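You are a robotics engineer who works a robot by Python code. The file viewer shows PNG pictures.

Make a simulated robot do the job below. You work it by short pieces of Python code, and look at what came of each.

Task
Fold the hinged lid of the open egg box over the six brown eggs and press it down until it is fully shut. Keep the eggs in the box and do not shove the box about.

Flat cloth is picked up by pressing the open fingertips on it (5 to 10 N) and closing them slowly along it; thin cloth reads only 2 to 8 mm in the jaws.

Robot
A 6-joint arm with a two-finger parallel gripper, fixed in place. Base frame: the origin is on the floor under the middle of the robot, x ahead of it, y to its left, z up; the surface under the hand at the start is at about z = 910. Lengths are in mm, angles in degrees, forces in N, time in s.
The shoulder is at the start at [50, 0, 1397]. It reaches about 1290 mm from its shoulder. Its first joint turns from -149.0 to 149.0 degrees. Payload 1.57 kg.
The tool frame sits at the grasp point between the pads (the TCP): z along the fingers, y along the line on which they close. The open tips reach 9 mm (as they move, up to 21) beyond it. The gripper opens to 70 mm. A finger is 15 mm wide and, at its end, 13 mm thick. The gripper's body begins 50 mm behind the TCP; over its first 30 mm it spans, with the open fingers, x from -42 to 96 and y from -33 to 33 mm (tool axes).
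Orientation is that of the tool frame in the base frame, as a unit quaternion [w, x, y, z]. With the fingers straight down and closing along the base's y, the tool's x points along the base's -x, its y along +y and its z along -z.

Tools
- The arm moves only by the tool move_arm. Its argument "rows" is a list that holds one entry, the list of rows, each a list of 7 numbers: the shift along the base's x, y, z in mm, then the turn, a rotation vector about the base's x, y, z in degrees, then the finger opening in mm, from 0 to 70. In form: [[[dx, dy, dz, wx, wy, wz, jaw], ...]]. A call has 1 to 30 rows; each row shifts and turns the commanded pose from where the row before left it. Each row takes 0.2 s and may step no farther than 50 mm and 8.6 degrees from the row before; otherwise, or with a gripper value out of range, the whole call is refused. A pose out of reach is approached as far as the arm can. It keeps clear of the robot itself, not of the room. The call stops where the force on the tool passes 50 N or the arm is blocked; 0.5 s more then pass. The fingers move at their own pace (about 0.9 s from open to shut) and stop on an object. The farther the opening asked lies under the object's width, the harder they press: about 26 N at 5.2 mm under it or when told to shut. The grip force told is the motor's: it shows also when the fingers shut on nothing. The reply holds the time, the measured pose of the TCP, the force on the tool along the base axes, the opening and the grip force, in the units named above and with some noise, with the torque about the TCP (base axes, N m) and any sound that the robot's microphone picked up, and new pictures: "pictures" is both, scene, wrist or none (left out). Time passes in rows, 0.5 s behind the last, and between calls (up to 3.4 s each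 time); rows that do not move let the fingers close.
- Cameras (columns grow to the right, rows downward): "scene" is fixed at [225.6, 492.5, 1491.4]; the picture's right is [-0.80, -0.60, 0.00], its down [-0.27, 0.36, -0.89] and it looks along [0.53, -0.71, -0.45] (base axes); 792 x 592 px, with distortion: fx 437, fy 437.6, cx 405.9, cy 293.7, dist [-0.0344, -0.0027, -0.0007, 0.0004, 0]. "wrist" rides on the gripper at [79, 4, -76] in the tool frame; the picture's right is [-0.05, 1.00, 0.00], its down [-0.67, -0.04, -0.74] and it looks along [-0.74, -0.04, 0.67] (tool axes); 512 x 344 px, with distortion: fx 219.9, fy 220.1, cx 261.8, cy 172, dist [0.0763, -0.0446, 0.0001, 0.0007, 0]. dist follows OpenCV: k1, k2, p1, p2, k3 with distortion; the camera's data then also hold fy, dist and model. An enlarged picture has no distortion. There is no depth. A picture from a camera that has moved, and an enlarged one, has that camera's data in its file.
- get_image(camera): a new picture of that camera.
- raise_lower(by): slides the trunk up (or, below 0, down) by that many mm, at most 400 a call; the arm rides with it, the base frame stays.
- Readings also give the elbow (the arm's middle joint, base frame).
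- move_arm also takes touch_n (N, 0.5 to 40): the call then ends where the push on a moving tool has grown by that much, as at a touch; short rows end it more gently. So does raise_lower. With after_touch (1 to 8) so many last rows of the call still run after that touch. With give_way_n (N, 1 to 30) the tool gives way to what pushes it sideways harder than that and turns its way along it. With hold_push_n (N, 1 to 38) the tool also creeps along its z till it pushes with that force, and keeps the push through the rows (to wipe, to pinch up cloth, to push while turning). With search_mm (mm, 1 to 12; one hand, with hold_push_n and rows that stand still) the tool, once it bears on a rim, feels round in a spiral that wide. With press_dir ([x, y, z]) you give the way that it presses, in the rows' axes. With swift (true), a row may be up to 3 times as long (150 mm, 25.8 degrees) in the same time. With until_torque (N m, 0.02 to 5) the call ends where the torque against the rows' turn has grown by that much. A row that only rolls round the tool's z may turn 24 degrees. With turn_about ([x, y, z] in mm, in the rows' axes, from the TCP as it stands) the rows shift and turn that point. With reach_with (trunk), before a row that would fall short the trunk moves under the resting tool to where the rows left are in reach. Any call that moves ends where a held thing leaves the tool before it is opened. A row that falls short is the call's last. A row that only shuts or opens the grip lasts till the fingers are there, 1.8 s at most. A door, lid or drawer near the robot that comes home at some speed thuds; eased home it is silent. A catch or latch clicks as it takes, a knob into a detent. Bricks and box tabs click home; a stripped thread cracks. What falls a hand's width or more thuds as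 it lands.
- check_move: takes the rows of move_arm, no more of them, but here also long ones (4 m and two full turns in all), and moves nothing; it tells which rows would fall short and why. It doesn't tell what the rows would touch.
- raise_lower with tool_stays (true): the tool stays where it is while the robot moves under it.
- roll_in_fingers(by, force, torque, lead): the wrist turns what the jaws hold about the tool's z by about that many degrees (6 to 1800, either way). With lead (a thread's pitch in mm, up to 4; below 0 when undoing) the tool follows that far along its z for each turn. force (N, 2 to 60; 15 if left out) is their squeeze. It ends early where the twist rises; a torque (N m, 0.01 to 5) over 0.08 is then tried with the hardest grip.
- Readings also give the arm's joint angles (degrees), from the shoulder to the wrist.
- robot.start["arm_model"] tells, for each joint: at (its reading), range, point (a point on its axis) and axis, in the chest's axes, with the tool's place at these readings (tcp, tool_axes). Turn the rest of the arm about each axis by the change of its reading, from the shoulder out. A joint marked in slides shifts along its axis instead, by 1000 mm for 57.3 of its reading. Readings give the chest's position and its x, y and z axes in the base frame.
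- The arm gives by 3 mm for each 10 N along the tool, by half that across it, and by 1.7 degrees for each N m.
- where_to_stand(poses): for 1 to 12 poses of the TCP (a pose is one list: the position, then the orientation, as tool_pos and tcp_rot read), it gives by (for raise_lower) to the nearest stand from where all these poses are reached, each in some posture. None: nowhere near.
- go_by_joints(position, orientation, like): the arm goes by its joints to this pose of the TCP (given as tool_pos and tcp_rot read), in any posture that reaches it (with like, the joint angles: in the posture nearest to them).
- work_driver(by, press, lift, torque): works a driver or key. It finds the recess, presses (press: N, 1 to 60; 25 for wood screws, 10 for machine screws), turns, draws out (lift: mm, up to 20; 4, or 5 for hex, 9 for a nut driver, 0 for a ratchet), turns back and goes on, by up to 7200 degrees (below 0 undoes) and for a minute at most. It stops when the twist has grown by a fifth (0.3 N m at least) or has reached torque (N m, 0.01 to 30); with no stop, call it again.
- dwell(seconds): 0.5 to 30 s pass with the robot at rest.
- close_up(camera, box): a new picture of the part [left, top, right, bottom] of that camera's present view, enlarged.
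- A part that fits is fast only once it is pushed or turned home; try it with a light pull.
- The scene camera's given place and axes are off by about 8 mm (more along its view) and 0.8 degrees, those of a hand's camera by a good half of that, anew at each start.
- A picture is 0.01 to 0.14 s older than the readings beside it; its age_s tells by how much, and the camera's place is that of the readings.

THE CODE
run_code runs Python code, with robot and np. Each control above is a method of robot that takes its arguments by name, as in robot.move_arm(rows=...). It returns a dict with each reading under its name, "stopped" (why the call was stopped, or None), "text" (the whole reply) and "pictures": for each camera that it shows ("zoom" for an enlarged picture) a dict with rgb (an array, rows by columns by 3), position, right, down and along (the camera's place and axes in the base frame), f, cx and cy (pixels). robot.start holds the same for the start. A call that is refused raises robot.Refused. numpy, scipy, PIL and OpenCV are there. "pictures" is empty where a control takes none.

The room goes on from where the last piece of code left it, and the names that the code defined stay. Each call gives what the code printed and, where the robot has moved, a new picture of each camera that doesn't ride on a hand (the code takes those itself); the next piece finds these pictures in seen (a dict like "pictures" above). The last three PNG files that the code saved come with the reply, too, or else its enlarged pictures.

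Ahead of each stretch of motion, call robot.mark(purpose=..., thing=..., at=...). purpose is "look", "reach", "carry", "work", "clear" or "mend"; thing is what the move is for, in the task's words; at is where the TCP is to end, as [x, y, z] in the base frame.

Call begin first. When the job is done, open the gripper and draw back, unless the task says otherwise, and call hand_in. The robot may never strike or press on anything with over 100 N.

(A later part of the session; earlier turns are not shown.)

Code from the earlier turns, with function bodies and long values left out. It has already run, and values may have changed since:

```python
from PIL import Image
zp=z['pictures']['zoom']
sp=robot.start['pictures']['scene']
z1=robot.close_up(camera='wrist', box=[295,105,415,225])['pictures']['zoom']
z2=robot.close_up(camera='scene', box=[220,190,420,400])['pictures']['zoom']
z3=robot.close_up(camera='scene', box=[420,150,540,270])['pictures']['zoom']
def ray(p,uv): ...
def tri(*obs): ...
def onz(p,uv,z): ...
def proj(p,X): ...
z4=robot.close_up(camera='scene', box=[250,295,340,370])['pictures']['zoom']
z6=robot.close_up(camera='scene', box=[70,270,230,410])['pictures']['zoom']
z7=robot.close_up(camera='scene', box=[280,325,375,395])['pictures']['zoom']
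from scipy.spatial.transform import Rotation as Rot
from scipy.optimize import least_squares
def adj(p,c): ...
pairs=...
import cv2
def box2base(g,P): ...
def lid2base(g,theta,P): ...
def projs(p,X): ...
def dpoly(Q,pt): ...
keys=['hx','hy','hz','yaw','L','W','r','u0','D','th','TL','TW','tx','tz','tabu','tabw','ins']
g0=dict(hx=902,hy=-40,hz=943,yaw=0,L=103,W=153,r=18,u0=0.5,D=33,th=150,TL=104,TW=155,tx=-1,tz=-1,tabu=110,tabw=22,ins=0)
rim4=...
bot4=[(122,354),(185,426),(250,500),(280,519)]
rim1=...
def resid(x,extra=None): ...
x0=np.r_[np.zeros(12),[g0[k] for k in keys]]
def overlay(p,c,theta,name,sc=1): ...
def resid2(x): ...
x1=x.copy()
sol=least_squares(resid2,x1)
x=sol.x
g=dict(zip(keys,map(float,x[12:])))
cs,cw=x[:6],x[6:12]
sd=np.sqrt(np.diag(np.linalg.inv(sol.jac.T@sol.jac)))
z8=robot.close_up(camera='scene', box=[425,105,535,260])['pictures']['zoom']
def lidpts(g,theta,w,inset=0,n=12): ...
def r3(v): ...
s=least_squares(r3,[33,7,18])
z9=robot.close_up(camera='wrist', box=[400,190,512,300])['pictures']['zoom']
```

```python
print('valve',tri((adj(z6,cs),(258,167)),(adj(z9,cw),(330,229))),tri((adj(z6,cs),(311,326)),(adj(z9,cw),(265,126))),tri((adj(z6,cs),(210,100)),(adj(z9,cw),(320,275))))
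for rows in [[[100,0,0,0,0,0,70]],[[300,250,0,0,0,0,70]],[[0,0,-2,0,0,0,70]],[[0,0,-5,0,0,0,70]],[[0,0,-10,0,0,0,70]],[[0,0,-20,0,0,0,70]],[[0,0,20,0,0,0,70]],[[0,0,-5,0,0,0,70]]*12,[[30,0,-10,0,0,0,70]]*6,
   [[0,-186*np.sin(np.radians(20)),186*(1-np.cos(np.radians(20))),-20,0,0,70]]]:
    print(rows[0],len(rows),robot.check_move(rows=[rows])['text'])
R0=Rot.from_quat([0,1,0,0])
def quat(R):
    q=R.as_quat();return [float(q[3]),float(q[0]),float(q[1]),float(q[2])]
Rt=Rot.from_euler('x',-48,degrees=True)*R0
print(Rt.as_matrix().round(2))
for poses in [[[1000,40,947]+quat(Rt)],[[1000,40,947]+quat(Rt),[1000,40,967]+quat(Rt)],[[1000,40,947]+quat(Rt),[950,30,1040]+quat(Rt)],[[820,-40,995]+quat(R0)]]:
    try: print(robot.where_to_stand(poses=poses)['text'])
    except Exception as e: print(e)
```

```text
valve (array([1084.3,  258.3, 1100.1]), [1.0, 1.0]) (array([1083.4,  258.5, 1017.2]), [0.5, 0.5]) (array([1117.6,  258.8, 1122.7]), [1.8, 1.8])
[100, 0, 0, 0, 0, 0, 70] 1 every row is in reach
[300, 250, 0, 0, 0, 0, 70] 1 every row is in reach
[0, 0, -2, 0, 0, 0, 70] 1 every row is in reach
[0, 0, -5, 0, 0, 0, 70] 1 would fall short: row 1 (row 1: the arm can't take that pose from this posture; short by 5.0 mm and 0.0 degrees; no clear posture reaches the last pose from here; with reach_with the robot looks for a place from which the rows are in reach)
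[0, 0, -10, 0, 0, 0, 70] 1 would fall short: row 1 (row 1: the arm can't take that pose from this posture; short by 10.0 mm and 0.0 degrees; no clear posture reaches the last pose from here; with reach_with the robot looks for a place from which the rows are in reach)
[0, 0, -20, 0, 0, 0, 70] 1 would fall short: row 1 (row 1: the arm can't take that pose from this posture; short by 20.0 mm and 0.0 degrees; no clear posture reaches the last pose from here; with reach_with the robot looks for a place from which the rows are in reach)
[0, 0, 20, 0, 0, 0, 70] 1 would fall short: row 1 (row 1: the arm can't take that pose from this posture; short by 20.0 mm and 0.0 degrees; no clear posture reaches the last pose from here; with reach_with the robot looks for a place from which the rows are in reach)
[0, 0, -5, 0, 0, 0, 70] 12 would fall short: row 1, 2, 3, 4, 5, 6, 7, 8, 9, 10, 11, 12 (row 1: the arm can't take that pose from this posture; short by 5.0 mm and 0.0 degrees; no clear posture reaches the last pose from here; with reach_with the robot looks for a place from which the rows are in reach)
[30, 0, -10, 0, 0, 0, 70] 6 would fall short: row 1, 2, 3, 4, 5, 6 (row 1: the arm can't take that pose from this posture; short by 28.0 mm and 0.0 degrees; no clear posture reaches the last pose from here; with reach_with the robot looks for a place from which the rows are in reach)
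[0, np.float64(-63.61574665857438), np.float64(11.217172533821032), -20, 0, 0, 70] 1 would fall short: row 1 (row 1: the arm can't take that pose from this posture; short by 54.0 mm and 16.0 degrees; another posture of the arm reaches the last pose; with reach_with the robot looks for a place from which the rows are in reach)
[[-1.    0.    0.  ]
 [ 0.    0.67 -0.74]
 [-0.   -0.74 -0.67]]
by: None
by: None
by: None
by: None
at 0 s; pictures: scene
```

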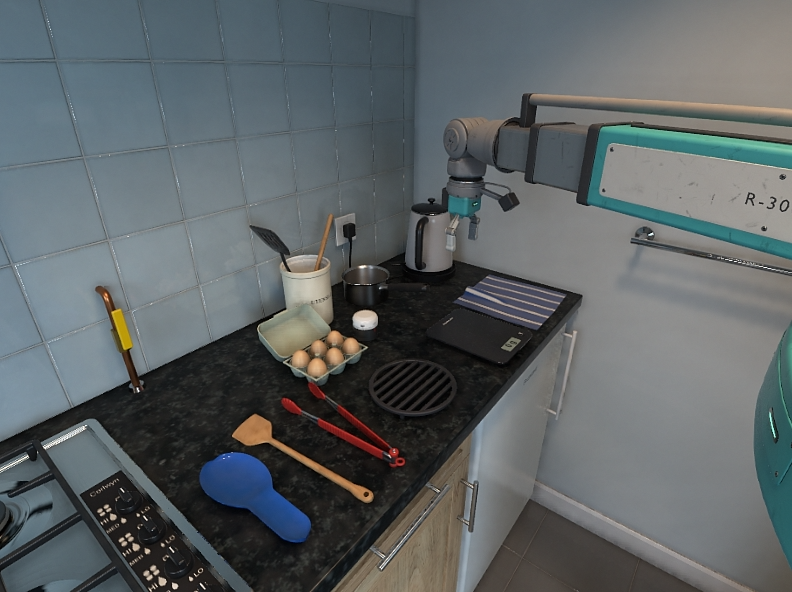

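```python
def show(r): print(r['text']); print('stopped',r['stopped'])
def Rb(b): return Rot.from_euler('x',-b,degrees=True)*R0
def mkrows(poses,jaw=0):
    rows=[]
    for (p0,r0),(p1,r1) in zip(poses[:-1],poses[1:]):
        rows.append([float(v) for v in np.r_[np.array(p1)-p0,np.degrees((r1*r0.inv()).as_rotvec())]]+[jaw])
    return rows
def ease(n,k=3):
    v=np.minimum(1,np.minimum(np.arange(1,n+1),np.arange(n,0,-1))/(k+.5));return np.r_[0,np.cumsum(v)/v.sum()]
P0=np.array([622.4,-206.4,1209.8]);C=np.array([850,50,1130.]);P1=np.array([992,85,1000.])
tt=np.linspace(0,1,400)[:,None];B=(1-tt)**2*P0+2*tt*(1-tt)*C+tt**2*P1
sl=np.r_[0,np.cumsum(np.linalg.norm(np.diff(B,axis=0),axis=1))];sl/=sl[-1]
poses=[(np.array([np.interp(e,sl,B[:,i]) for i in range(3)]),Rb(52*e)) for e in ease(17)]
rows=mkrows(poses);print(np.round(rows,1))
robot.mark(purpose='reach',thing='lid of the egg box',at=P1.tolist())
r=robot.move_arm(rows=[rows],pictures='wrist');show(r)
Image.fromarray(r['pictures']['wrist']['rgb']).resize((1024,688),Image.LANCZOS).save('w1.png')
```

```text
[[  6.7   7.6  -2.4  -1.    0.    0.    0. ]
 [ 13.5  15.   -4.9  -2.1   0.    0.    0. ]
 [ 20.5  22.3  -7.7  -3.1   0.    0.    0. ]
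 [ 24.2  25.6  -9.5  -3.6   0.    0.    0. ]
 [ 24.5  25.  -10.2  -3.6   0.    0.    0. ]
 [ 24.8  24.4 -10.9  -3.6   0.    0.    0. ]
 [ 25.1  23.7 -11.7  -3.6   0.    0.    0. ]
 [ 25.4  22.9 -12.6  -3.6   0.    0.    0. ]
 [ 25.8  21.9 -13.6  -3.6   0.    0.    0. ]
 [ 26.1  20.7 -14.7  -3.6   0.    0.    0. ]
 [ 26.4  19.4 -15.9  -3.6   0.    0.    0. ]
 [ 26.7  17.7 -17.3  -3.6   0.    0.    0. ]
 [ 26.9  15.7 -18.8  -3.6   0.    0.    0. ]
 [ 27.   13.4 -20.4  -3.6   0.    0.    0. ]
 [ 23.1   9.2 -18.9  -3.1   0.    0.    0. ]
 [ 15.3   4.9 -13.3  -2.1   0.    0.    0. ]
 [  7.6   2.   -6.8  -1.    0.    0.    0. ]]
clock: 0.9
tool_pos: [628.6, -200.7, 1210.3]
tcp_rot: [-0.002, 0.0, 1.0, -0.011]
wrist_force: [0.0, 0.3, 0.2]
moment: [0.02, 0.01, -0.02]
width: 13.1
grasp_force: 2.8
joint angles: [18.7, 0.0, 4.5, 3.0, -1.1, -89.7, -18.7]
elbow: [534.1, -164.5, 1398.6]
out of reach, approached as far as the arm can: row 2 (row 2: the arm can't take that pose from this posture; short by 22.0 mm and 2.0 degrees)
joints allow a turn about the tool's z of: [190.0, -150.0]
trunk travel left (down, up): [-892.0, 78.0]
chest position: [-0.8, -0.4, 1395.8]
chest axes: [[1.0, 0.0, -0.0001], [0.0, 1.0, -0.0001], [0.0001, 0.0001, 1.0]]
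stopped None
at 1 s; pictures: scene, w1.png
```

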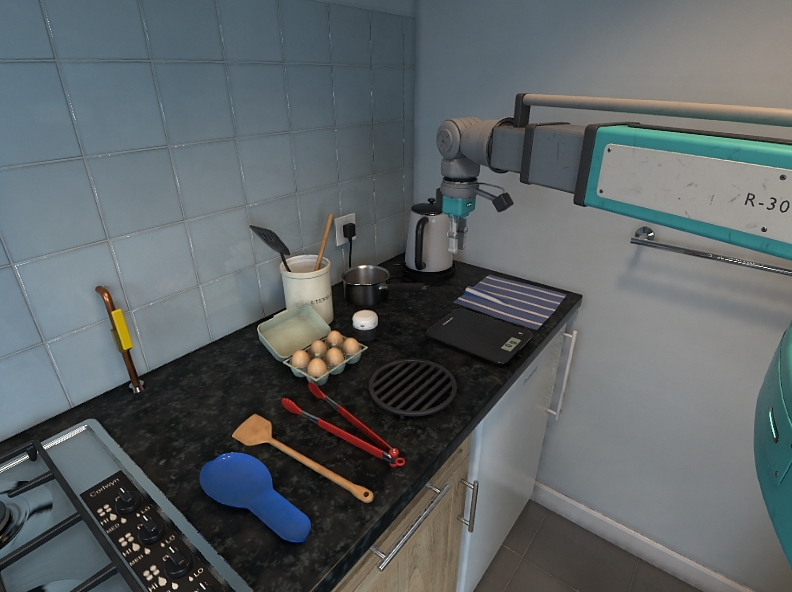

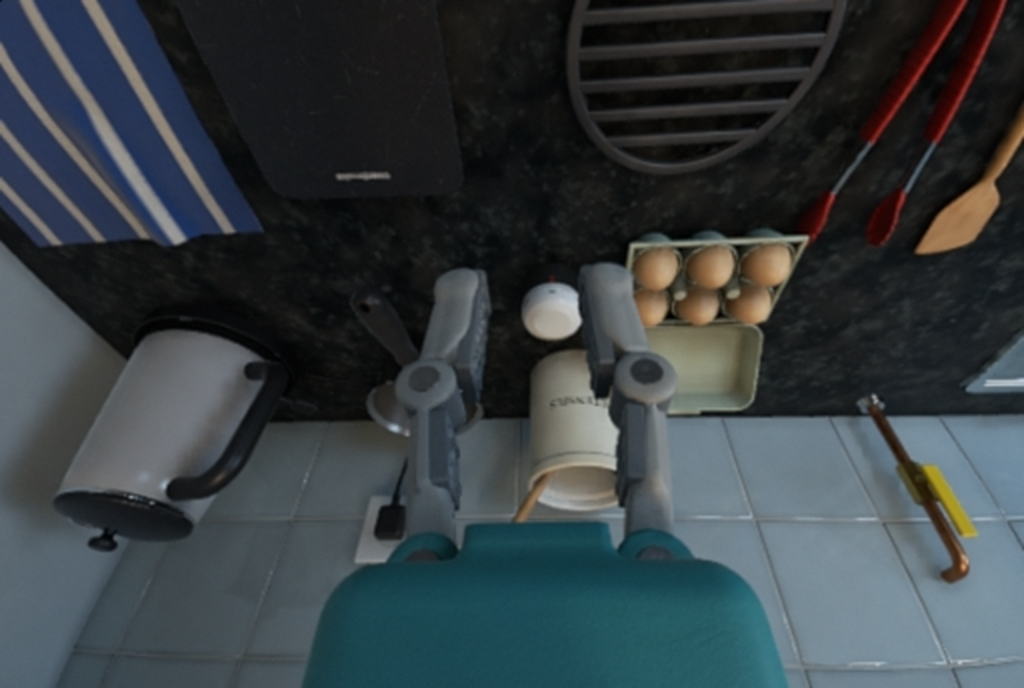

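```python
za=robot.close_up(camera='scene', box=[425,190,495,262])['pictures']['zoom']
im=za['rgb'].copy();q=adj(za,cs)
def Rq(w): return Rot.from_quat([w[1],w[2],w[3],w[0]])
tp=np.array(r['tool_pos']);Rr=Rq(r['tcp_rot'])
for zz in (20,0,-25,-50):
    P=tp+Rr.apply([[7.5,13,zz],[-7.5,13,zz],[-7.5,-13,zz],[7.5,-13,zz]])
    cv2.polylines(im,[np.round(projs(q,P)).astype(np.int32)],True,(255,0,0),1,cv2.LINE_AA)
Image.fromarray(im).save('za.png')
wr=robot.close_up(camera='wrist', box=[170,100,420,280]);zb=wr['pictures']['zoom'];print(wr['text'])
im=cv2.resize(zb['rgb'],None,fx=2,fy=2,interpolation=cv2.INTER_CUBIC);q=zb
for zz in (20,0,-25,-50):
    P=tp+Rr.apply([[7.5,13,zz],[-7.5,13,zz],[-7.5,-13,zz],[7.5,-13,zz]])
    cv2.polylines(im,[np.round(projs(q,P)*2).astype(np.int32)],True,(255,0,0),1,cv2.LINE_AA)
Image.fromarray(im).save('zb.png');print({k:v for k,v in zb.items() if k!='rgb'})
```

```text
1.95 times; it has an f, cx and cy of its own
{'position': array([ 550.1, -193.7, 1286.6]), 'right': array([ 0.054 ,  0.9984, -0.0207]), 'down': array([ 0.6661, -0.0207,  0.7456]), 'along': array([ 0.7439, -0.054 , -0.6661]), 'f': 428.5, 'cx': 194.5, 'cy': 138.7, 'age_s': 0.133}
at 1 s; pictures: za.png, zb.png
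```

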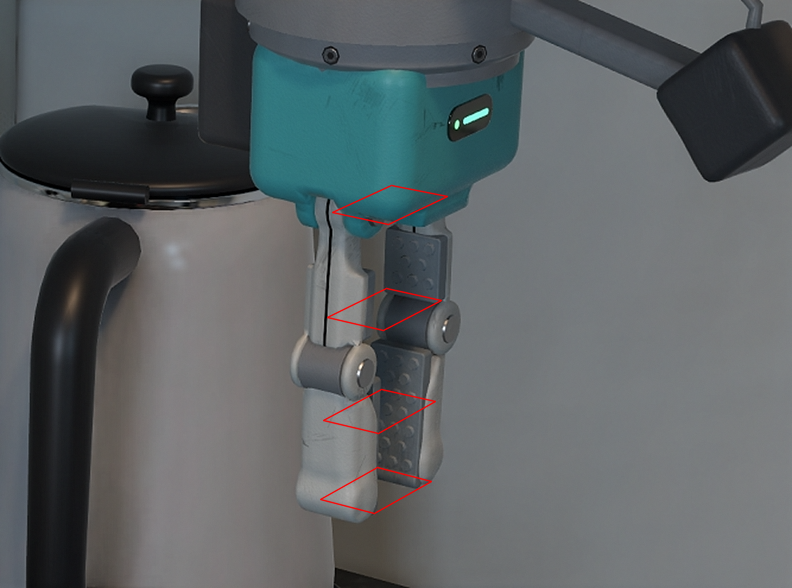

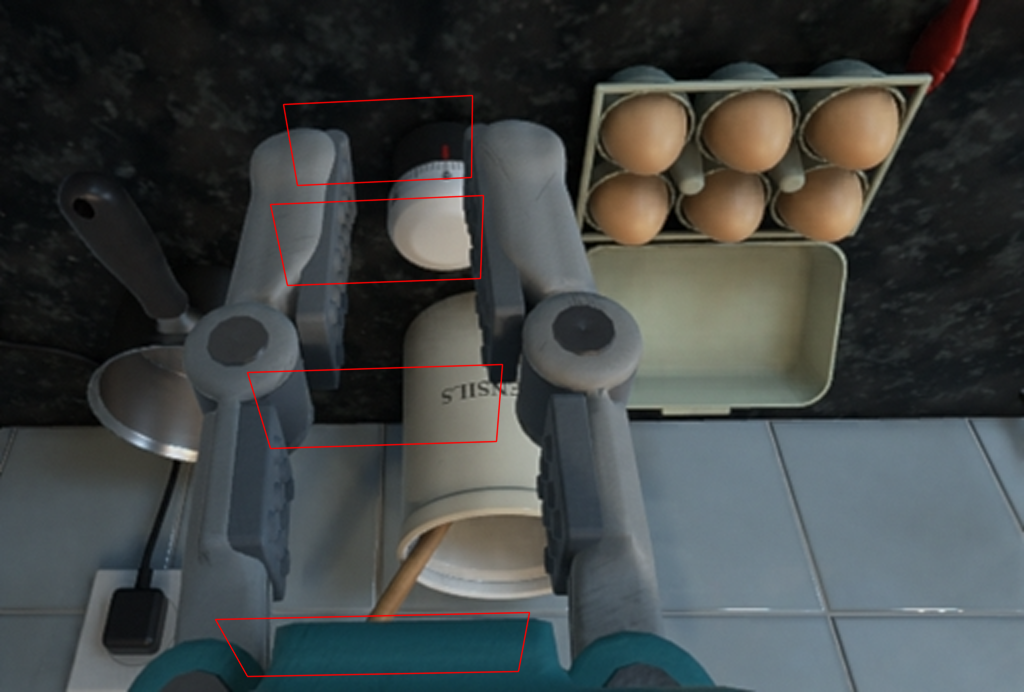

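```python
from scipy.spatial import ConvexHull
from scipy.optimize import brentq
LW=185.9
def rbox(c,h,rad,step=1.5):
    ax=[np.linspace(-a,a,max(2,int(2*a/step)+1)) for a in h];P=[]
    for i in range(3):
        for s in(-1,1):
            G=np.stack(np.meshgrid(*[ax[j] if j!=i else [s*h[i]] for j in range(3)],indexing='ij'),-1).reshape(-1,3);P.append(G)
    P=np.vstack(P);hi=np.array(h)-rad;Cc=np.clip(P,-hi,hi);d=P-Cc
    return Cc+d/np.linalg.norm(d,axis=1)[:,None]*rad+c
FING=np.vstack([rbox([0,0,3],[7.5,13,17],4),rbox([0,0,-15],[10,14,6.5],3)])
PROX=rbox([0,0,-36],[7,20,15],3,3)
BODY=np.vstack([rbox([0,0,-68],[21,33,18],4,4),rbox([0,0,-140],[36,36,56],12,6),rbox([84,0,-81],[20,16,20],5,4),rbox([-32,0,-80],[10,15,20],3,4)])
def hull(theta): return ConvexHull(np.vstack([lidpts(g,theta,0,0,6),lidpts(g,theta,g['D'],g['ins'],6)])).equations
def sdist(E,P):
    d=(P@E[:,:3].T+E[:,3]).max(1);k=d.argmin();return d[k],P[k]
def pose_tip(tip,H,a):
    cb=(H-tip[2])/((LW+20)*np.cos(np.radians(a)));b=np.degrees(np.arccos(cb))
    R=Rot.from_euler('x',-b,degrees=True)*Rot.from_euler('y',a,degrees=True)*R0
    return np.array(tip)-R.apply([0,0,20]),R,b
def contact_pose(theta,u,y,H,a,gap=0):
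    E=hull(theta)
    def f(w):
        tip=lid2base(g,theta,[u,y-g['hy'],w])[0];p,R,b=pose_tip(tip,H,a);return sdist(E,p+R.apply(FING))[0]-gap
    w=brentq(f,g['D']-3,g['D']+45,xtol=.05);tip=lid2base(g,theta,[u,y-g['hy'],w])[0]
    return tip
def report(theta,tip,H,a):
    p,R,b=pose_tip(tip,H,a);E=hull(theta);F=p+R.apply(FING);d,c=sdist(E,F);wc=p-R.apply([0,0,LW]);ad=np.r_[wc[:2]-[49,0],0];ad/=np.linalg.norm(ad)
    t=np.radians(theta);rel=c-[g['hx'],0,g['hz']];cu=-rel[0]*np.cos(t)+rel[2]*np.sin(t)
    print(f"th{theta:5.0f} tip{tip.round(1)} b{b:5.1f} gap{d:5.1f} c{c.round()} u{cu:4.0f} low{F[:,2].min():6.1f} prox{sdist(E,p+R.apply(PROX))[0]:5.1f} body{sdist(E,p+R.apply(BODY))[0]:5.1f} wrist{wc.round()} j6 {np.degrees(np.arccos(ad@R.apply([0,0,1]))):.0f}")
H=1058
for th,u,y,a in [(150,78,14,5),(140,79,9,6),(130,80,4,7),(115,80,-2,8),(100,80,-7,8),(90,80,-10,8),(75,80,-13,8),(60,80,-16,8),(45,80,-19,8),(30,80,-24,8),(15,80,-32,8),(0,80,-38,8)]:
    report(th,contact_pose(th,u,y,H,a),H,a)
```

```text
th  150 tip[999.1  13.7 934.7] b 53.0 gap -0.0 c[996.  26. 960.] u  88 low 925.7 prox  9.0 body 16.8 wrist[1017.  178. 1058.] j6 103
th  140 tip[997.6   8.7 954.4] b 59.6 gap -0.0 c[994.  25. 977.] u  91 low 944.5 prox 12.4 body 25.4 wrist[1019.  185. 1058.] j6 105
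th  130 tip[991.6   3.8 973.7] b 65.6 gap -0.0 c[988.  22. 994.] u  93 low 963.0 prox 14.7 body 31.7 wrist[1017.  190. 1058.] j6 107
th  115 tip[975.8  -2.2 997.3] b 72.7 gap  0.0 c[ 972.   19. 1016.] u  95 low 985.8 prox 13.2 body 34.7 wrist[1004.  192. 1058.] j6 109
th  100 tip[ 956.8   -7.1 1014.3] b 77.6 gap  0.0 c[ 950.   -5. 1025.] u  89 low1002.3 prox  9.1 body 34.5 wrist[ 985.  192. 1058.] j6 109
th   90 tip[ 941.9  -10.1 1022.3] b 79.9 gap  0.0 c[ 935.   -5. 1015.] u  72 low1010.0 prox  6.6 body 32.7 wrist[ 971.  191. 1058.] j6 109
th   75 tip[ 921.9  -13.  1029.7] b 82.0 gap -0.0 c[ 915.   -8. 1021.] u  73 low1017.3 prox  5.8 body 31.0 wrist[ 951.  189. 1058.] j6 110
th   60 tip[ 900.2  -16.  1032.1] b 82.7 gap -0.0 c[ 894.  -10. 1022.] u  74 low1019.7 prox  4.0 body 28.6 wrist[ 929.  186. 1058.] j6 110
th   45 tip[ 877.9  -18.9 1028.8] b 81.8 gap  0.0 c[ 872.  -13. 1018.] u  76 low1016.4 prox  3.0 body 25.8 wrist[ 907.  183. 1058.] j6 110
th   30 tip[ 856.6  -23.9 1019.3] b 79.1 gap  0.0 c[ 852.  -18. 1008.] u  79 low1007.2 prox  3.4 body 22.1 wrist[ 885.  176. 1058.] j6 110
th   15 tip[ 838.2  -31.8 1003.9] b 74.6 gap  0.0 c[834. -25. 993.] u  81 low 992.2 prox  5.3 body 14.6 wrist[ 867.  165. 1058.] j6 109
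th    0 tip[824.5 -37.8 983.7] b 68.6 gap -0.0 c[828. -31. 973.] u  77 low 972.7 prox  8.1 body  9.3 wrist[ 853.  152. 1058.] j6 108
at 1 s; pictures: none, as the robot has not moved
```

```python
H=1050
pe,Re,be=pose_tip(np.array([998,57,931.]),H,2);We=pe-Re.apply([0,0,LW]);print(pe,be,We)
Rs=Rq(r['tcp_rot']);ps=np.array(r['tool_pos']);Ws=ps-Rs.apply([0,0,LW]);print(Ws)
W1=np.r_[We[:2],Ws[2]];C=np.array([770,110,Ws[2]])
B=(1-tt)**2*Ws+2*tt*(1-tt)*C+tt**2*W1
sl=np.r_[0,np.cumsum(np.linalg.norm(np.diff(B,axis=0),axis=1))];sl/=sl[-1]
rv=(Re*Rs.inv()).as_rotvec();poses=[]
for e in ease(18):
    R=Rot.from_rotvec(rv*e)*Rs;poses.append((np.array([np.interp(e,sl,B[:,i]) for i in range(3)])+R.apply([0,0,LW]),R))
print(np.round([p+R.apply([0,0,20]) for p,R in poses[8:]]))
rows=mkrows(poses);ck=robot.check_move(rows=[rows])['text'];print(ck)
if ck.startswith('every'):
    robot.mark(purpose='reach',thing='lid of the egg box',at=pe.round(1).tolist())
    r=robot.move_arm(rows=[rows],pictures='wrist');show(r);r_top=r
    Image.fromarray(r['pictures']['wrist']['rgb']).resize((1024,688),Image.LANCZOS).save('w1.png')
    print(poses[-1][0],quat(poses[-1][1]))
```

```text
[998.69798993  73.30650532 942.55900923] 54.66874470577911 [1005.18580637  224.87547226 1050.        ]
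[ 629.34350706 -196.61071116 1396.15353081]
[[ 754.  -67. 1209.]
 [ 777.  -49. 1214.]
 [ 801.  -32. 1220.]
 [ 827.  -16. 1227.]
 [ 854.   -0. 1235.]
 [ 882.   14. 1243.]
 [ 912.   27. 1251.]
 [ 943.   39. 1260.]
 [ 970.   49. 1269.]
 [ 989.   54. 1274.]
 [ 998.   57. 1277.]]
every row is in reach
clock: 5.1
tool_pos: [998.7, 74.7, 1289.1]
tcp_rot: [-0.016, 0.009, 0.889, -0.457]
wrist_force: [-0.1, -0.2, 0.5]
moment: [0.02, 0.02, -0.04]
width: 0.1
grasp_force: 17.4
joint angles: [-13.3, 0.0, 15.0, 13.7, -53.3, -102.7, 7.9]
elbow: [907.7, 203.4, 1396.2]
joints allow a turn about the tool's z of: [160.0, -180.0]
trunk travel left (down, up): [-892.0, 78.0]
chest position: [-0.7, -0.6, 1396.3]
chest axes: [[1.0, 0.0, -0.0001], [0.0, 1.0, 0.0001], [0.0001, -0.0001, 1.0]]
stopped None
[ 998.69798993   73.30650532 1288.71254004] [-0.015503704312561605, 0.008013840717208811, 0.8882066252012936, -0.4591126272039105]
at 5 s; pictures: scene, w1.png
```

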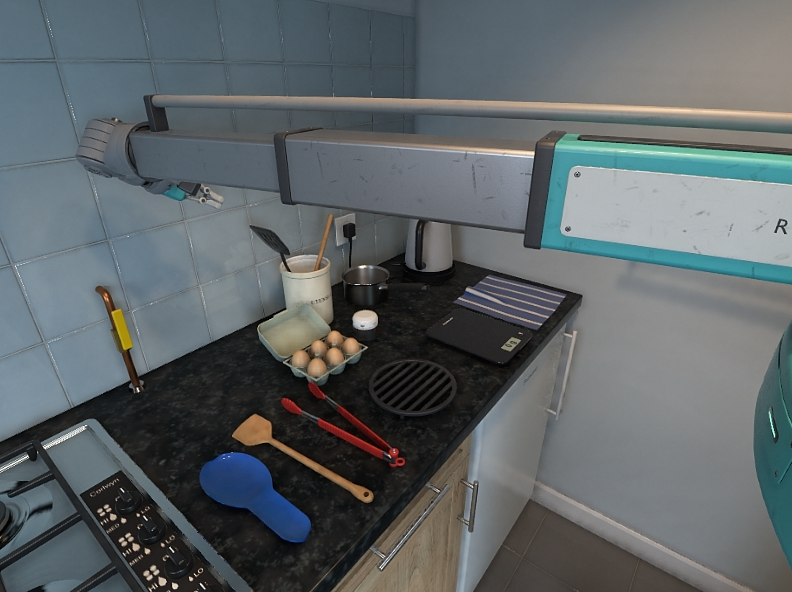

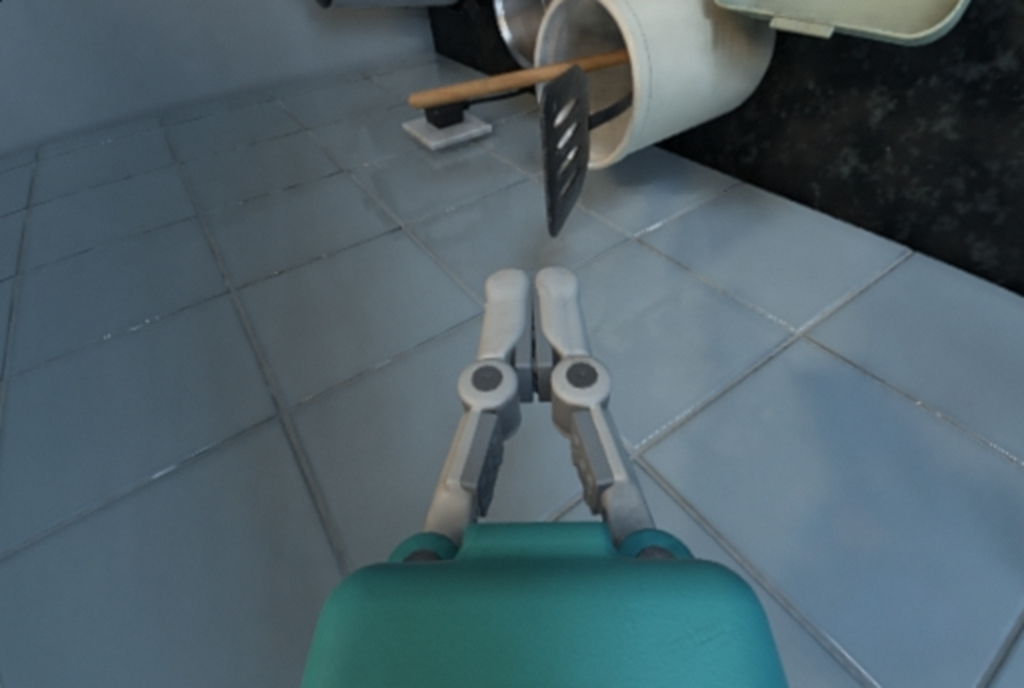

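```python
zc=robot.close_up(camera='wrist', box=[345,0,500,104])['pictures']['zoom']
zd=robot.close_up(camera='wrist', box=[240,0,480,161])['pictures']['zoom']
overlay(zc,None,g['th'],'zc.png',2)
Image.fromarray(zd['rgb']).resize((1024,692),Image.LANCZOS).save('zd.png')
ze=robot.close_up(camera='scene', box=[150,165,240,230])['pictures']['zoom']
im=ze['rgb'].copy();q=adj(ze,cs);tp=np.array(r['tool_pos']);Rr=Rq(r['tcp_rot'])
for zz in (20,-15,-50):
    P=tp+Rr.apply([[7.5,13,zz],[-7.5,13,zz],[-7.5,-13,zz],[7.5,-13,zz]])
    cv2.polylines(im,[np.round(projs(q,P)).astype(np.int32)],True,(255,0,0),1,cv2.LINE_AA)
Image.fromarray(im).save('ze.png')
print({k:v for k,v in zc.items() if k!='rgb'})
# underside of the arm's sleeve
o,d=ray(adj(sp,cs),(533,248));n=np.array([-np.sin(np.radians(13.3)),np.cos(np.radians(13.3)),0])
for off in (30,45,60): print(o+d*((np.array([49,0,0])-o)@n+off)/(d@n))
```

```text
{'position': array([ 922. ,  141.2, 1331.2]), 'right': array([ 0.052 ,  0.5812, -0.8121]), 'down': array([0.691 , 0.5662, 0.4494]), 'along': array([ 0.721 , -0.5845, -0.3722]), 'f': 709.0, 'cx': -259.8, 'cy': 557.7, 'age_s': 0.129}
[ 369.36384817  106.55761441 1344.01320192]
[ 364.21432877  120.7537245  1349.33836769]
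[ 359.06480936  134.94983459 1354.66353347]
at 5 s; pictures: zc.png, zd.png, ze.png
```

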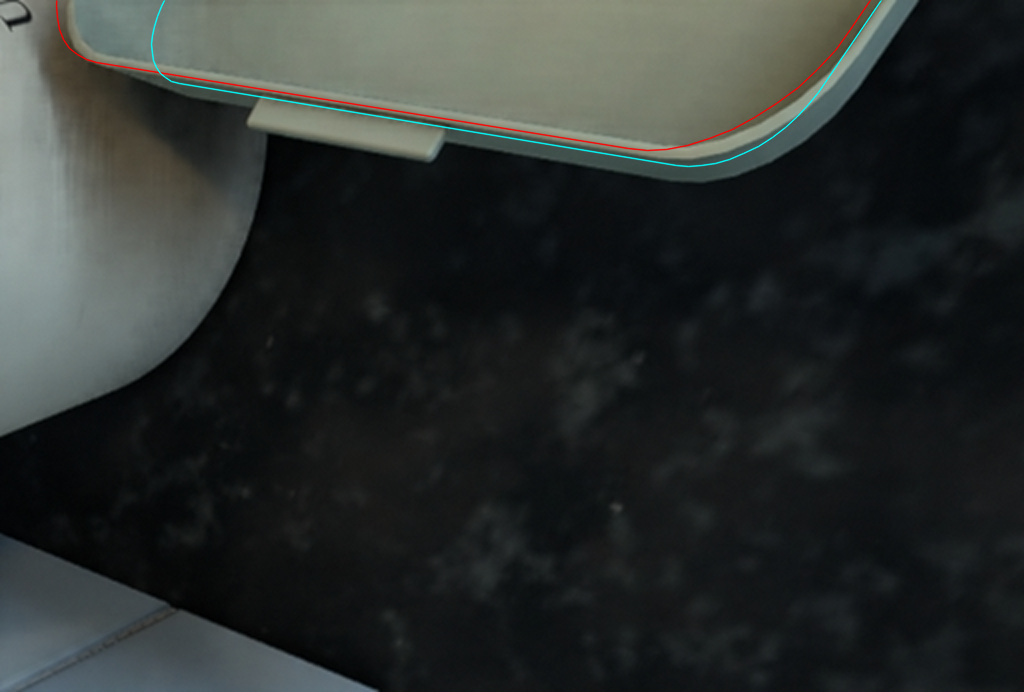

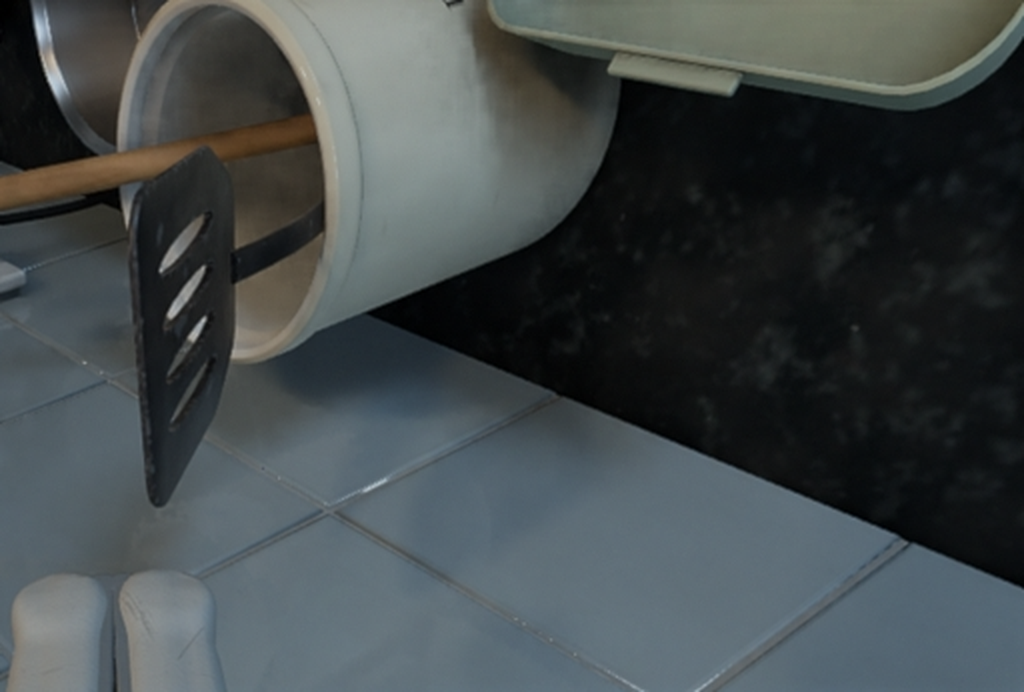

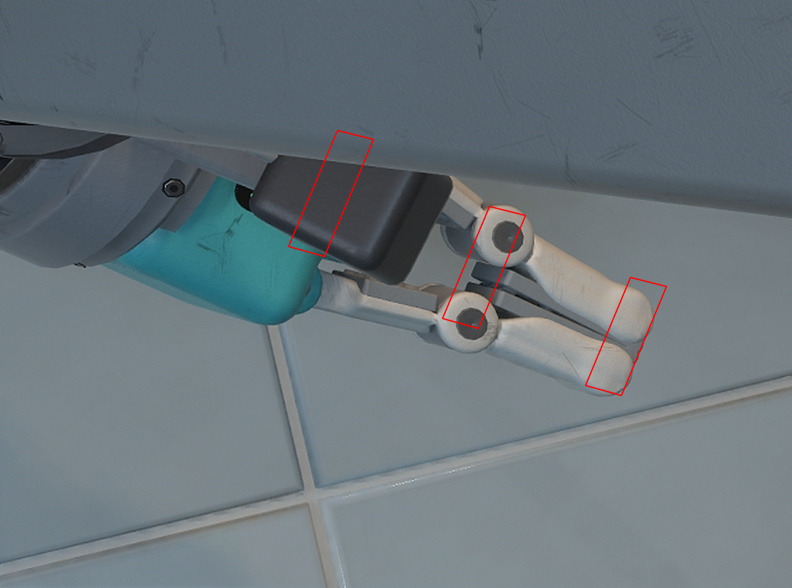

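```python
Mt=R0.as_matrix().T@np.c_[z1['right'],z1['down'],z1['along']]
def wadj(p,c):
    Rt=np.c_[p['right'],p['down'],p['along']]@Mt.T
    return adj(p,np.r_[Rt@c[:3],Rt@c[3:6]])
keys2=keys+['rt']
tools={'a':(np.array([622.4,-206.4,1209.8]),Rq([0,-.001,1,0])),'b':(np.array([628.6,-200.7,1210.3]),Rq([-.002,0,1,-.011])),'c':(np.array(r_top['tool_pos']),Rq(r_top['tcp_rot']))}
def und(p,uv):
    K=np.array([[p['f'],0,p['cx']],[0,p['fy'],p['cy']],[0,0,1]]);n=cv2.undistortPoints(np.array([[uv]],float),K,np.array(p['dist']))[0,0]
    return (p['cx']+p['f']*n[0],p['cy']+p['f']*n[1])
wt=r_top['pictures']['wrist']
S_,W_='s','w'
free=[[(S_,)+a,(W_,)+b] for a,b in pairs[3:4]+pairs[5:]]
free+=[[(S_,z2,(217,209)),(W_,zd,(164,255))],[(S_,z2,(202,101)),(W_,zd,(79,252.5))]]
floor=[[(S_,z2,(240,357)),(W_,zd,(280.5,198))],[(S_,z6,(665,296)),(W_,zd,(454.5,270.5))],[(S_,z6,(399,419)),(W_,z1,(1255/3,880/3))]]
lid_obs=[(S_,z4,0,rim4,1,2),(S_,z4,1,bot4+[(115,341)],1,2),(W_,z1,0,rim1,3,.8),
 (W_,zc,0,[(500,138),(600,152),(670,160),(740,148),(800,118),(850,62),(895,2),(100,64),(180,80),(65,20)],2,1.5),
 (W_,zc,1,[(500,154),(600,170),(700,182),(770,163),(830,120),(880,50),(200,98)],2,1.5),
 (S_,z4,2,[(215,262),(300,222),(400,175),(520,200),(580,262)],1,6),(W_,z1,2,[(500,795),(620,792)],3,1.5)]
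def tri0(obs):
    A=np.zeros((3,3));b=np.zeros(3);L=[]
    for p,uv in obs:
        o,d=ray(p,uv);M=np.eye(3)-np.outer(d,d);A+=M;b+=M@o;L.append((o,M))
    X=np.linalg.solve(A,b);return X,np.concatenate([M@(X-o) for o,M in L])
def res(x,out=False):
    c={'s':x[:6],'w':x[6:12]};k=x[12:19];g=dict(zip(keys2,x[19:]))
    A=lambda t,p:adj(p,c['s']) if t=='s' else wadj(p,c['w'])
    r=list(c['s']/[6,6,6,.6,.6,.6])+list(c['w']/[3,3,3,.35,.35,.35])
    T=box2base(g,[[g['tx']-g['TL'],-g['TW']/2,g['tz']],[g['tx']-g['TL'],g['TW']/2,g['tz']],[g['tx'],g['TW']/2,g['tz']],[g['tx'],-g['TW']/2,g['tz']]])
    r+=list(((projs(A('s',z7),T[:3])-[(732,187),(305,466),(27,312)])/2).ravel())
    r+=list(((projs(A('w',z1),T)-np.array([(441,165),(1175,139),(1005,488),(389,509)])/3)/.8).ravel())
    for t,p,kind,pts,sc,sg in lid_obs:
        w,i=[(0,0),(g['D'],g['ins']),(g['D']-2,g['ins']+2)][kind]
        Q=projs(A(t,p),lidpts(g,g['th'],w,i));r+=[dpoly(Q,np.array(q)/sc)/sg for q in pts]
    tb=lid2base(g,g['th'],[[g['tabu'],g['tabw'],1.5],[g['tabu'],-g['tabw'],1.5]])
    r+=list(((projs(A('s',z4),tb)-[(227,164),(336,113)])/4).ravel())+list(((projs(A('w',z1),tb[1])-np.array([590,887])/3)/1.5).ravel())+list(((projs(A('w',zc),tb)-np.array([(433,161),(247,124)])/2)/3).ravel())
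    X=[]
    for ob in free+floor:
        P,e=tri0([(A(t,p),uv) for t,p,uv in ob]);r+=list(e/.9);X.append(P)
    r+=[(P[2]-910)/3 for P in X[-3:]]
    for j,(n,so,wo) in enumerate([('a',(z3,[(390,349),(269,406)]),(z1,[None,(1071/3,893/3)])),('b',(za,[(452,327),(366,372)]),(zb,[(119,170.5),(291.5,164.5)])),('c',(ze,[(508,236),(471,324)]),(wt,[und(wt,(243,188)),und(wt,(290.5,187))]))]):
        P=tools[n][0]+tools[n][1].apply([[k[0],-k[1+2*j],k[2+2*j]],[k[0],k[1+2*j],k[2+2*j]]])
        r+=list(((projs(A('s',so[0]),P)-so[1])/4).ravel())
        for Q,uv in zip(projs(A('w',wo[0]),P),wo[1]):
            if uv is not None:r+=list((Q-uv)/(wo[0]['f']/130))
    r+=[(g['u0']-.5)/1,(g['tx']+1)/1.5,(g['tz']+1)/1.5,(k[0]-10)/1]
    return X if out else np.array(r)
xb=np.r_[cs,np.zeros(6),[10,42,-27,15,-15,10,-16],[g[k] for k in keys2]]
def fit():
    global xb,g,cs,cwt
    s=least_squares(res,xb,loss='soft_l1');xb=s.x;g=dict(zip(keys2,map(float,xb[19:])));cs,cwt=xb[:6],xb[6:12]
    sd=np.sqrt(np.diag(np.linalg.inv(s.jac.T@s.jac)))
    print(xb[:19].round(2),s.cost);print({k:(round(v,1),round(float(e),1)) for (k,v),e in zip(g.items(),sd[19:])});print(np.round(res(xb,True)))
fit()
```

```text
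[-1.260e+00 -7.600e-01 -9.500e-01 -6.300e-01 -1.000e-01  5.600e-01
  3.220e+00 -2.850e+00  2.220e+00  2.400e-01 -2.800e-01  1.000e-02
  9.690e+00  4.277e+01 -3.027e+01  1.857e+01 -1.845e+01  1.000e+01
 -1.769e+01] 26.085495490520106
{'hx': (905.2, 2.0), 'hy': (-42.7, 1.3), 'hz': (943.3, 1.2), 'yaw': (0.0, 0.2), 'L': (103.6, 0.6), 'W': (154.0, 0.6), 'r': (19.0, 0.8), 'u0': (0.7, 0.9), 'D': (30.9, 1.0), 'th': (149.5, 0.5), 'TL': (106.3, 0.8), 'TW': (155.4, 0.6), 'tx': (-1.2, 1.0), 'tz': (-1.6, 0.7), 'tabu': (109.0, 1.1), 'tabw': (20.2, 0.6), 'ins': (7.5, 0.4), 'rt': (16.5, 1.5)}
[[ 871. -194.  969.]
 [ 839. -192.  957.]
 [1114.  257.  913.]
 [ 850.  -17.  957.]
 [1145.  -89. 1066.]
 [1064.  -39. 1195.]
 [1148.  -90.  910.]
 [1147.   63.  912.]
 [1146.  216.  911.]]
at 5 s; pictures: none, as the robot has not moved
```

```python
robot.mark(purpose='reach',thing='lid of the egg box',at=[998.7,74.7,945])
r=robot.raise_lower(by=-344);show(r);r_low=r
wl=robot.get_image(camera='wrist')['pictures']['wrist']
Image.fromarray(wl['rgb']).resize((1024,688),Image.LANCZOS).save('w2.png')
zf=robot.close_up(camera='wrist', box=[70,0,340,181])['pictures']['zoom']
overlay(wadj(zf,cwt),None,g['th'],'zf.png',2)
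```

```text
clock: 9.5
tool_pos: [999.1, 73.9, 945.5]
tcp_rot: [-0.016, 0.007, 0.89, -0.456]
wrist_force: [0.9, -0.5, 0.0]
moment: [0.02, 0.02, -0.02]
width: 0.1
grasp_force: 16.9
joint angles: [-13.3, 0.0, 15.0, 13.7, -53.3, -102.7, 7.8]
elbow: [908.9, 203.1, 1053.2]
trunk travel left (down, up): [-548.0, 422.0]
chest position: [1.2, 0.5, 1054.2]
chest axes: [[1.0, 0.0, -0.0001], [0.0, 1.0, 0.0], [0.0001, 0.0, 1.0]]
stopped None
at 10 s; pictures: scene, w2.png, zf.png
```

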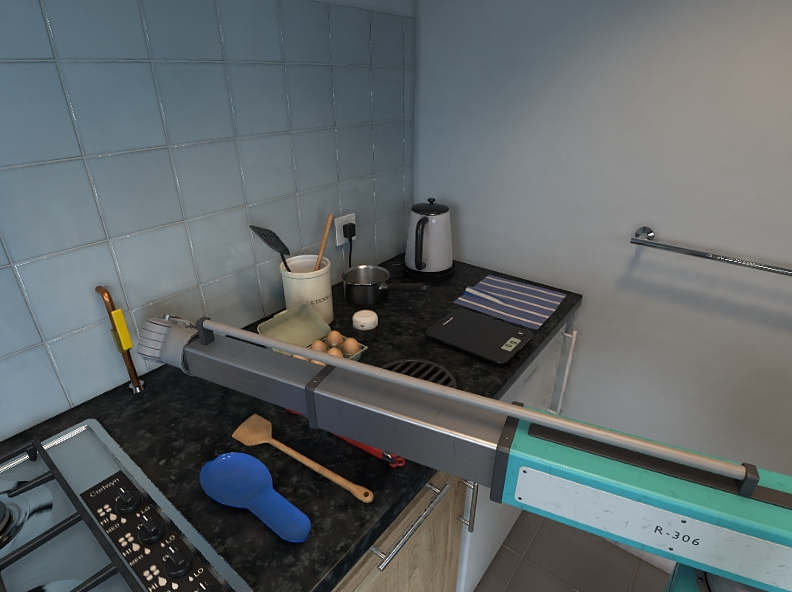

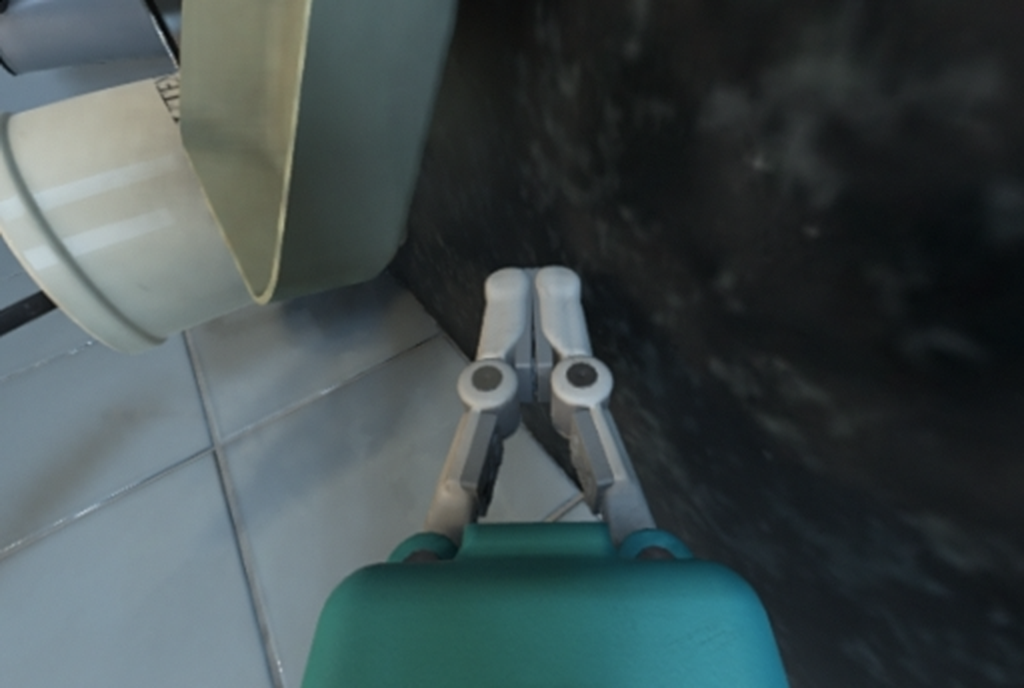

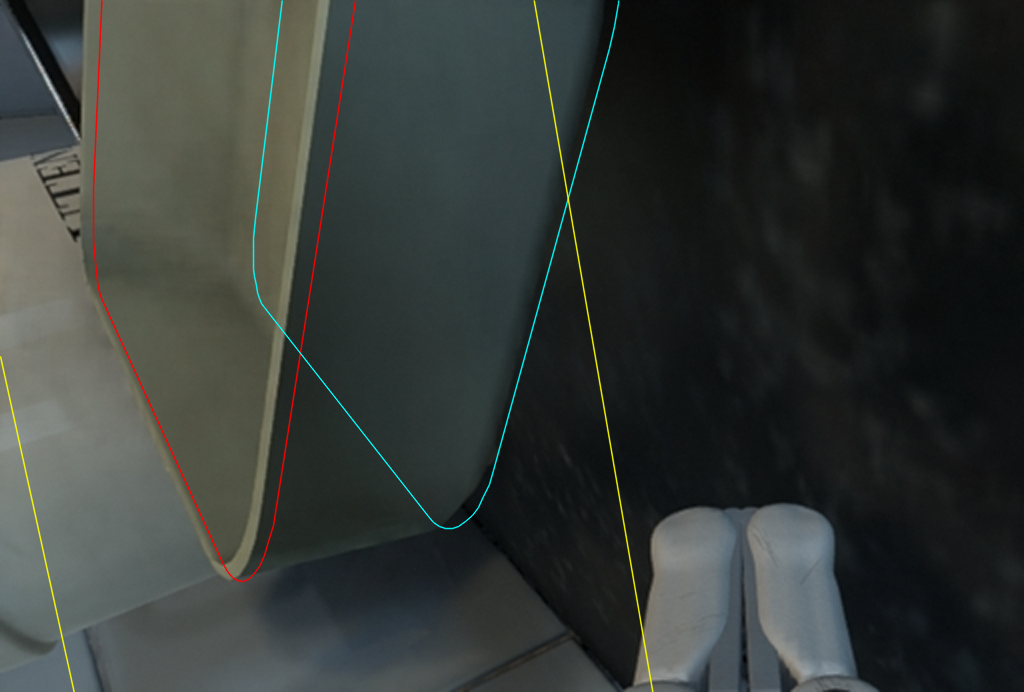

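```python
lid_obs+=[(W_,zf,0,[(329,2),(310,180),(290,335),(262,520),(235,579),(205,545),(150,415),(100,312),(82,240),(84,60)],2,2),(W_,zf,1,[(605,3),(575,140),(540,270),(500,430),(478,490),(450,520)],2,2)]
fit()
overlay(wadj(zf,cwt),None,g['th'],'zf.png',2)
FING=np.vstack([rbox([0,0,2],[7.5,13,18],5),rbox([0,0,-17.7],[9.7,16.5,6.5],3)])
ps=np.array(r['tool_pos']);Rs=Rq(r['tcp_rot']);Ws=ps-Rs.apply([0,0,LW]);H=Ws[2];tip0=ps+Rs.apply([0,0,20]);print(Ws,tip0)
report(g['th'],tip0,H,2)
for th,u,y,a in [(g['th'],77,14,3),(140,77,9,5),(130,78,4,6),(115,79,-2,8),(100,80,-7,8),(90,80,-10,8),(75,80,-14,9),(60,80,-18,9),(45,80,-22,9),(30,80,-27,9),(15,80,-33,9),(0,80,-35,9)]:
    report(th,contact_pose(th,u,y,H,a),H,a)
```

```text
[-2.570e+00 -1.900e+00  1.130e+00 -5.800e-01 -2.000e-02  7.100e-01
  2.940e+00 -3.180e+00  1.520e+00  9.000e-02 -2.100e-01 -2.500e-01
  9.640e+00  4.287e+01 -3.102e+01  1.858e+01 -1.923e+01  9.970e+00
 -1.847e+01] 30.20547796418615
{'hx': (903.2, 1.8), 'hy': (-40.9, 0.9), 'hz': (945.1, 0.7), 'yaw': (0.2, 0.1), 'L': (104.0, 0.5), 'W': (153.5, 0.5), 'r': (18.9, 0.8), 'u0': (0.6, 0.9), 'D': (31.0, 0.5), 'th': (150.2, 0.4), 'TL': (106.0, 0.8), 'TW': (155.3, 0.6), 'tx': (-0.9, 1.0), 'tz': (-2.0, 0.7), 'tabu': (109.3, 1.1), 'tabw': (20.1, 0.6), 'ins': (7.2, 0.4), 'rt': (17.3, 1.4)}
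[[ 870. -192.  971.]
 [ 838. -190.  958.]
 [1110.  259.  915.]
 [ 849.  -15.  959.]
 [1143.  -86. 1067.]
 [1063.  -37. 1196.]
 [1146.  -87.  912.]
 [1144.   66.  913.]
 [1143.  218.  913.]]
[1005.57900826  224.6982482  1054.02060078] [998.40295769  57.67641224 933.82484123]
th  150 tip[998.4  57.7 933.8] b 54.3 gap 26.3 c[996.  52. 944.] u  80 low 925.2 prox 49.4 body 58.3 wrist[1006.  225. 1054.] j6 103
th  150 tip[996.5  14.3 936.8] b 55.2 gap -0.0 c[992.  27. 961.] u  85 low 928.0 prox  8.7 body 17.6 wrist[1007.  183. 1054.] j6 102
th  140 tip[994.4   9.3 956. ] b 61.5 gap -0.0 c[990.  27. 978.] u  88 low 946.3 prox 11.4 body 25.2 wrist[1012.  189. 1054.] j6 105
th  130 tip[989.    4.2 974.7] b 67.2 gap  0.0 c[985.  24. 995.] u  91 low 964.2 prox 13.3 body 31.1 wrist[1011.  193. 1054.] j6 106
th  115 tip[974.   -1.8 999.2] b 74.4 gap -0.0 c[9.68e+02 1.00e+00 1.01e+03] u  86 low 987.8 prox 12.5 body 36.3 wrist[1003.  195. 1054.] j6 109
th  100 tip[ 955.6   -6.9 1017.1] b 79.6 gap -0.0 c[ 949.   -3. 1026.] u  88 low1005.1 prox  8.7 body 34.6 wrist[ 984.  194. 1054.] j6 109
th   90 tip[ 940.8   -9.9 1025.1] b 81.8 gap  0.0 c[ 934.   -5. 1033.] u  88 low1012.8 prox  6.6 body 32.4 wrist[ 969.  192. 1054.] j6 110
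th   75 tip[ 920.5  -14.  1032.6] b 83.9 gap -0.0 c[ 914.   -7. 1023.] u  73 low1019.6 prox  5.4 body 29.5 wrist[ 953.  188. 1054.] j6 111
th   60 tip[ 898.7  -18.  1034.9] b 84.6 gap -0.0 c[ 893.  -11. 1025.] u  74 low1021.6 prox  3.5 body 25.6 wrist[ 931.  184. 1054.] j6 111
th   45 tip[ 876.5  -22.1 1031.6] b 83.7 gap -0.0 c[ 871.  -16. 1021.] u  76 low1018.8 prox  2.1 body 21.6 wrist[ 909.  180. 1054.] j6 111
th   30 tip[ 855.3  -27.1 1022.2] b 81.0 gap -0.0 c[ 851.  -21. 1011.] u  78 low1010.0 prox  2.0 body 16.4 wrist[ 887.  174. 1054.] j6 111
th   15 tip[ 836.9  -33.2 1007. ] b 76.6 gap -0.0 c[834. -27. 996.] u  79 low 995.3 prox  3.6 body 10.9 wrist[ 869.  165. 1054.] j6 110
th    0 tip[823.1 -35.2 987.1] b 70.8 gap  0.0 c[827. -29. 976.] u  77 low 976.1 prox  6.3 body  9.6 wrist[ 855.  157. 1054.] j6 109
at 10 s; pictures: zf.png
```

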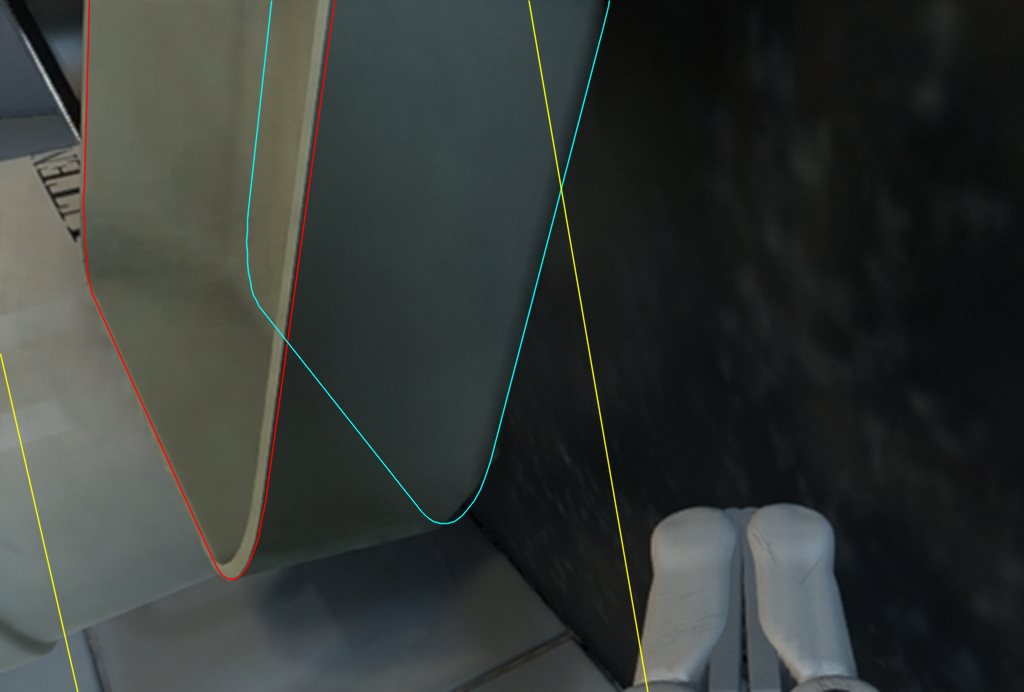

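```python
from scipy.interpolate import PchipInterpolator
K=[(146,76,10,3.5),(138,77,3,5),(128,78,-5,6.5),(115,79,-14,8),(100,80,-20,8.5),(90,80,-23,9),(75,80,-26,9),(60,80,-28,9),(45,80,-30,9),(30,80,-31,9),(15,80,-32,9),(0,80,-32,9)]
KT={th:np.r_[contact_pose(th,u,y,H,a),a] for th,u,y,a in K}
def path(way,n,k=2):
    way=np.array(way);s=np.r_[0,np.cumsum(np.linalg.norm(np.diff(way[:,:3],axis=0),axis=1))];f=PchipInterpolator(s/s[-1],way)
    return [f(e) for e in ease(n,k)]
pts=path([np.r_[tip0,2],[997.5,35,933.5,2.3],[996.5,19,935.5,2.8],KT[146],KT[138],KT[128],KT[115]],15)
print(np.round(pts,1))
poses=[(ps,Rs)]+[pose_tip(q[:3],H,q[3])[:2] for q in pts[1:]]
rows=mkrows(poses);ck=robot.check_move(rows=[rows])['text'];print(ck)
if ck.startswith('every'):
    robot.mark(purpose='work',thing='lid of the egg box',at=poses[-1][0].round(1).tolist())
    r=robot.move_arm(rows=[rows],pictures='wrist');show(r);last=poses[-1];print(last[0],quat(last[1]))
    Image.fromarray(r['pictures']['wrist']['rgb']).resize((1024,688),Image.LANCZOS).save('w3.png')
    zg=robot.close_up(camera='scene', box=[240,280,390,400])['pictures']['zoom'];overlay(zg,cs,115,'zg.png')
```

```text
[[998.4  57.7 933.8   2. ]
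 [998.3  54.2 933.7   2. ]
 [998.1  47.4 933.6   2.1]
 [997.7  38.8 933.5   2.2]
 [997.2  30.1 933.7   2.4]
 [996.7  21.5 934.9   2.7]
 [996.2  14.3 938.5   3.1]
 [996.    8.8 945.3   3.7]
 [996.1   4.9 953.1   4.6]
 [995.7   1.4 960.9   5.4]
 [993.5  -1.9 968.6   6. ]
 [990.6  -5.  976.1   6.5]
 [987.1  -7.9 983.2   7. ]
 [982.8 -10.7 990.1   7.5]
 [978.7 -12.8 995.4   7.8]
 [976.6 -13.8 998.    8. ]]
every row is in reach
clock: 12.9
tool_pos: [978.2, 6.3, 1001.2]
tcp_rot: [-0.055, 0.041, 0.797, -0.6]
wrist_force: [0.1, -0.2, 0.7]
moment: [0.0, 0.04, 0.04]
width: 0.1
grasp_force: 17.8
joint angles: [-10.8, 0.0, 14.7, 13.5, -73.3, -108.3, 3.2]
elbow: [905.0, 164.9, 1054.8]
joints allow a turn about the tool's z of: [160.0, -170.0]
trunk travel left (down, up): [-548.0, 422.0]
chest position: [1.2, 0.5, 1054.3]
chest axes: [[1.0, 0.0, -0.0001], [0.0, 1.0, 0.0], [0.0001, 0.0, 1.0]]
stopped None
[ 979.33538503    5.2498518  1003.4393545 ] [-0.05569088887070326, 0.042005839189401074, 0.7964168152795599, -0.6007114870807354]
at 13 s; pictures: scene, w3.png, zg.png
```

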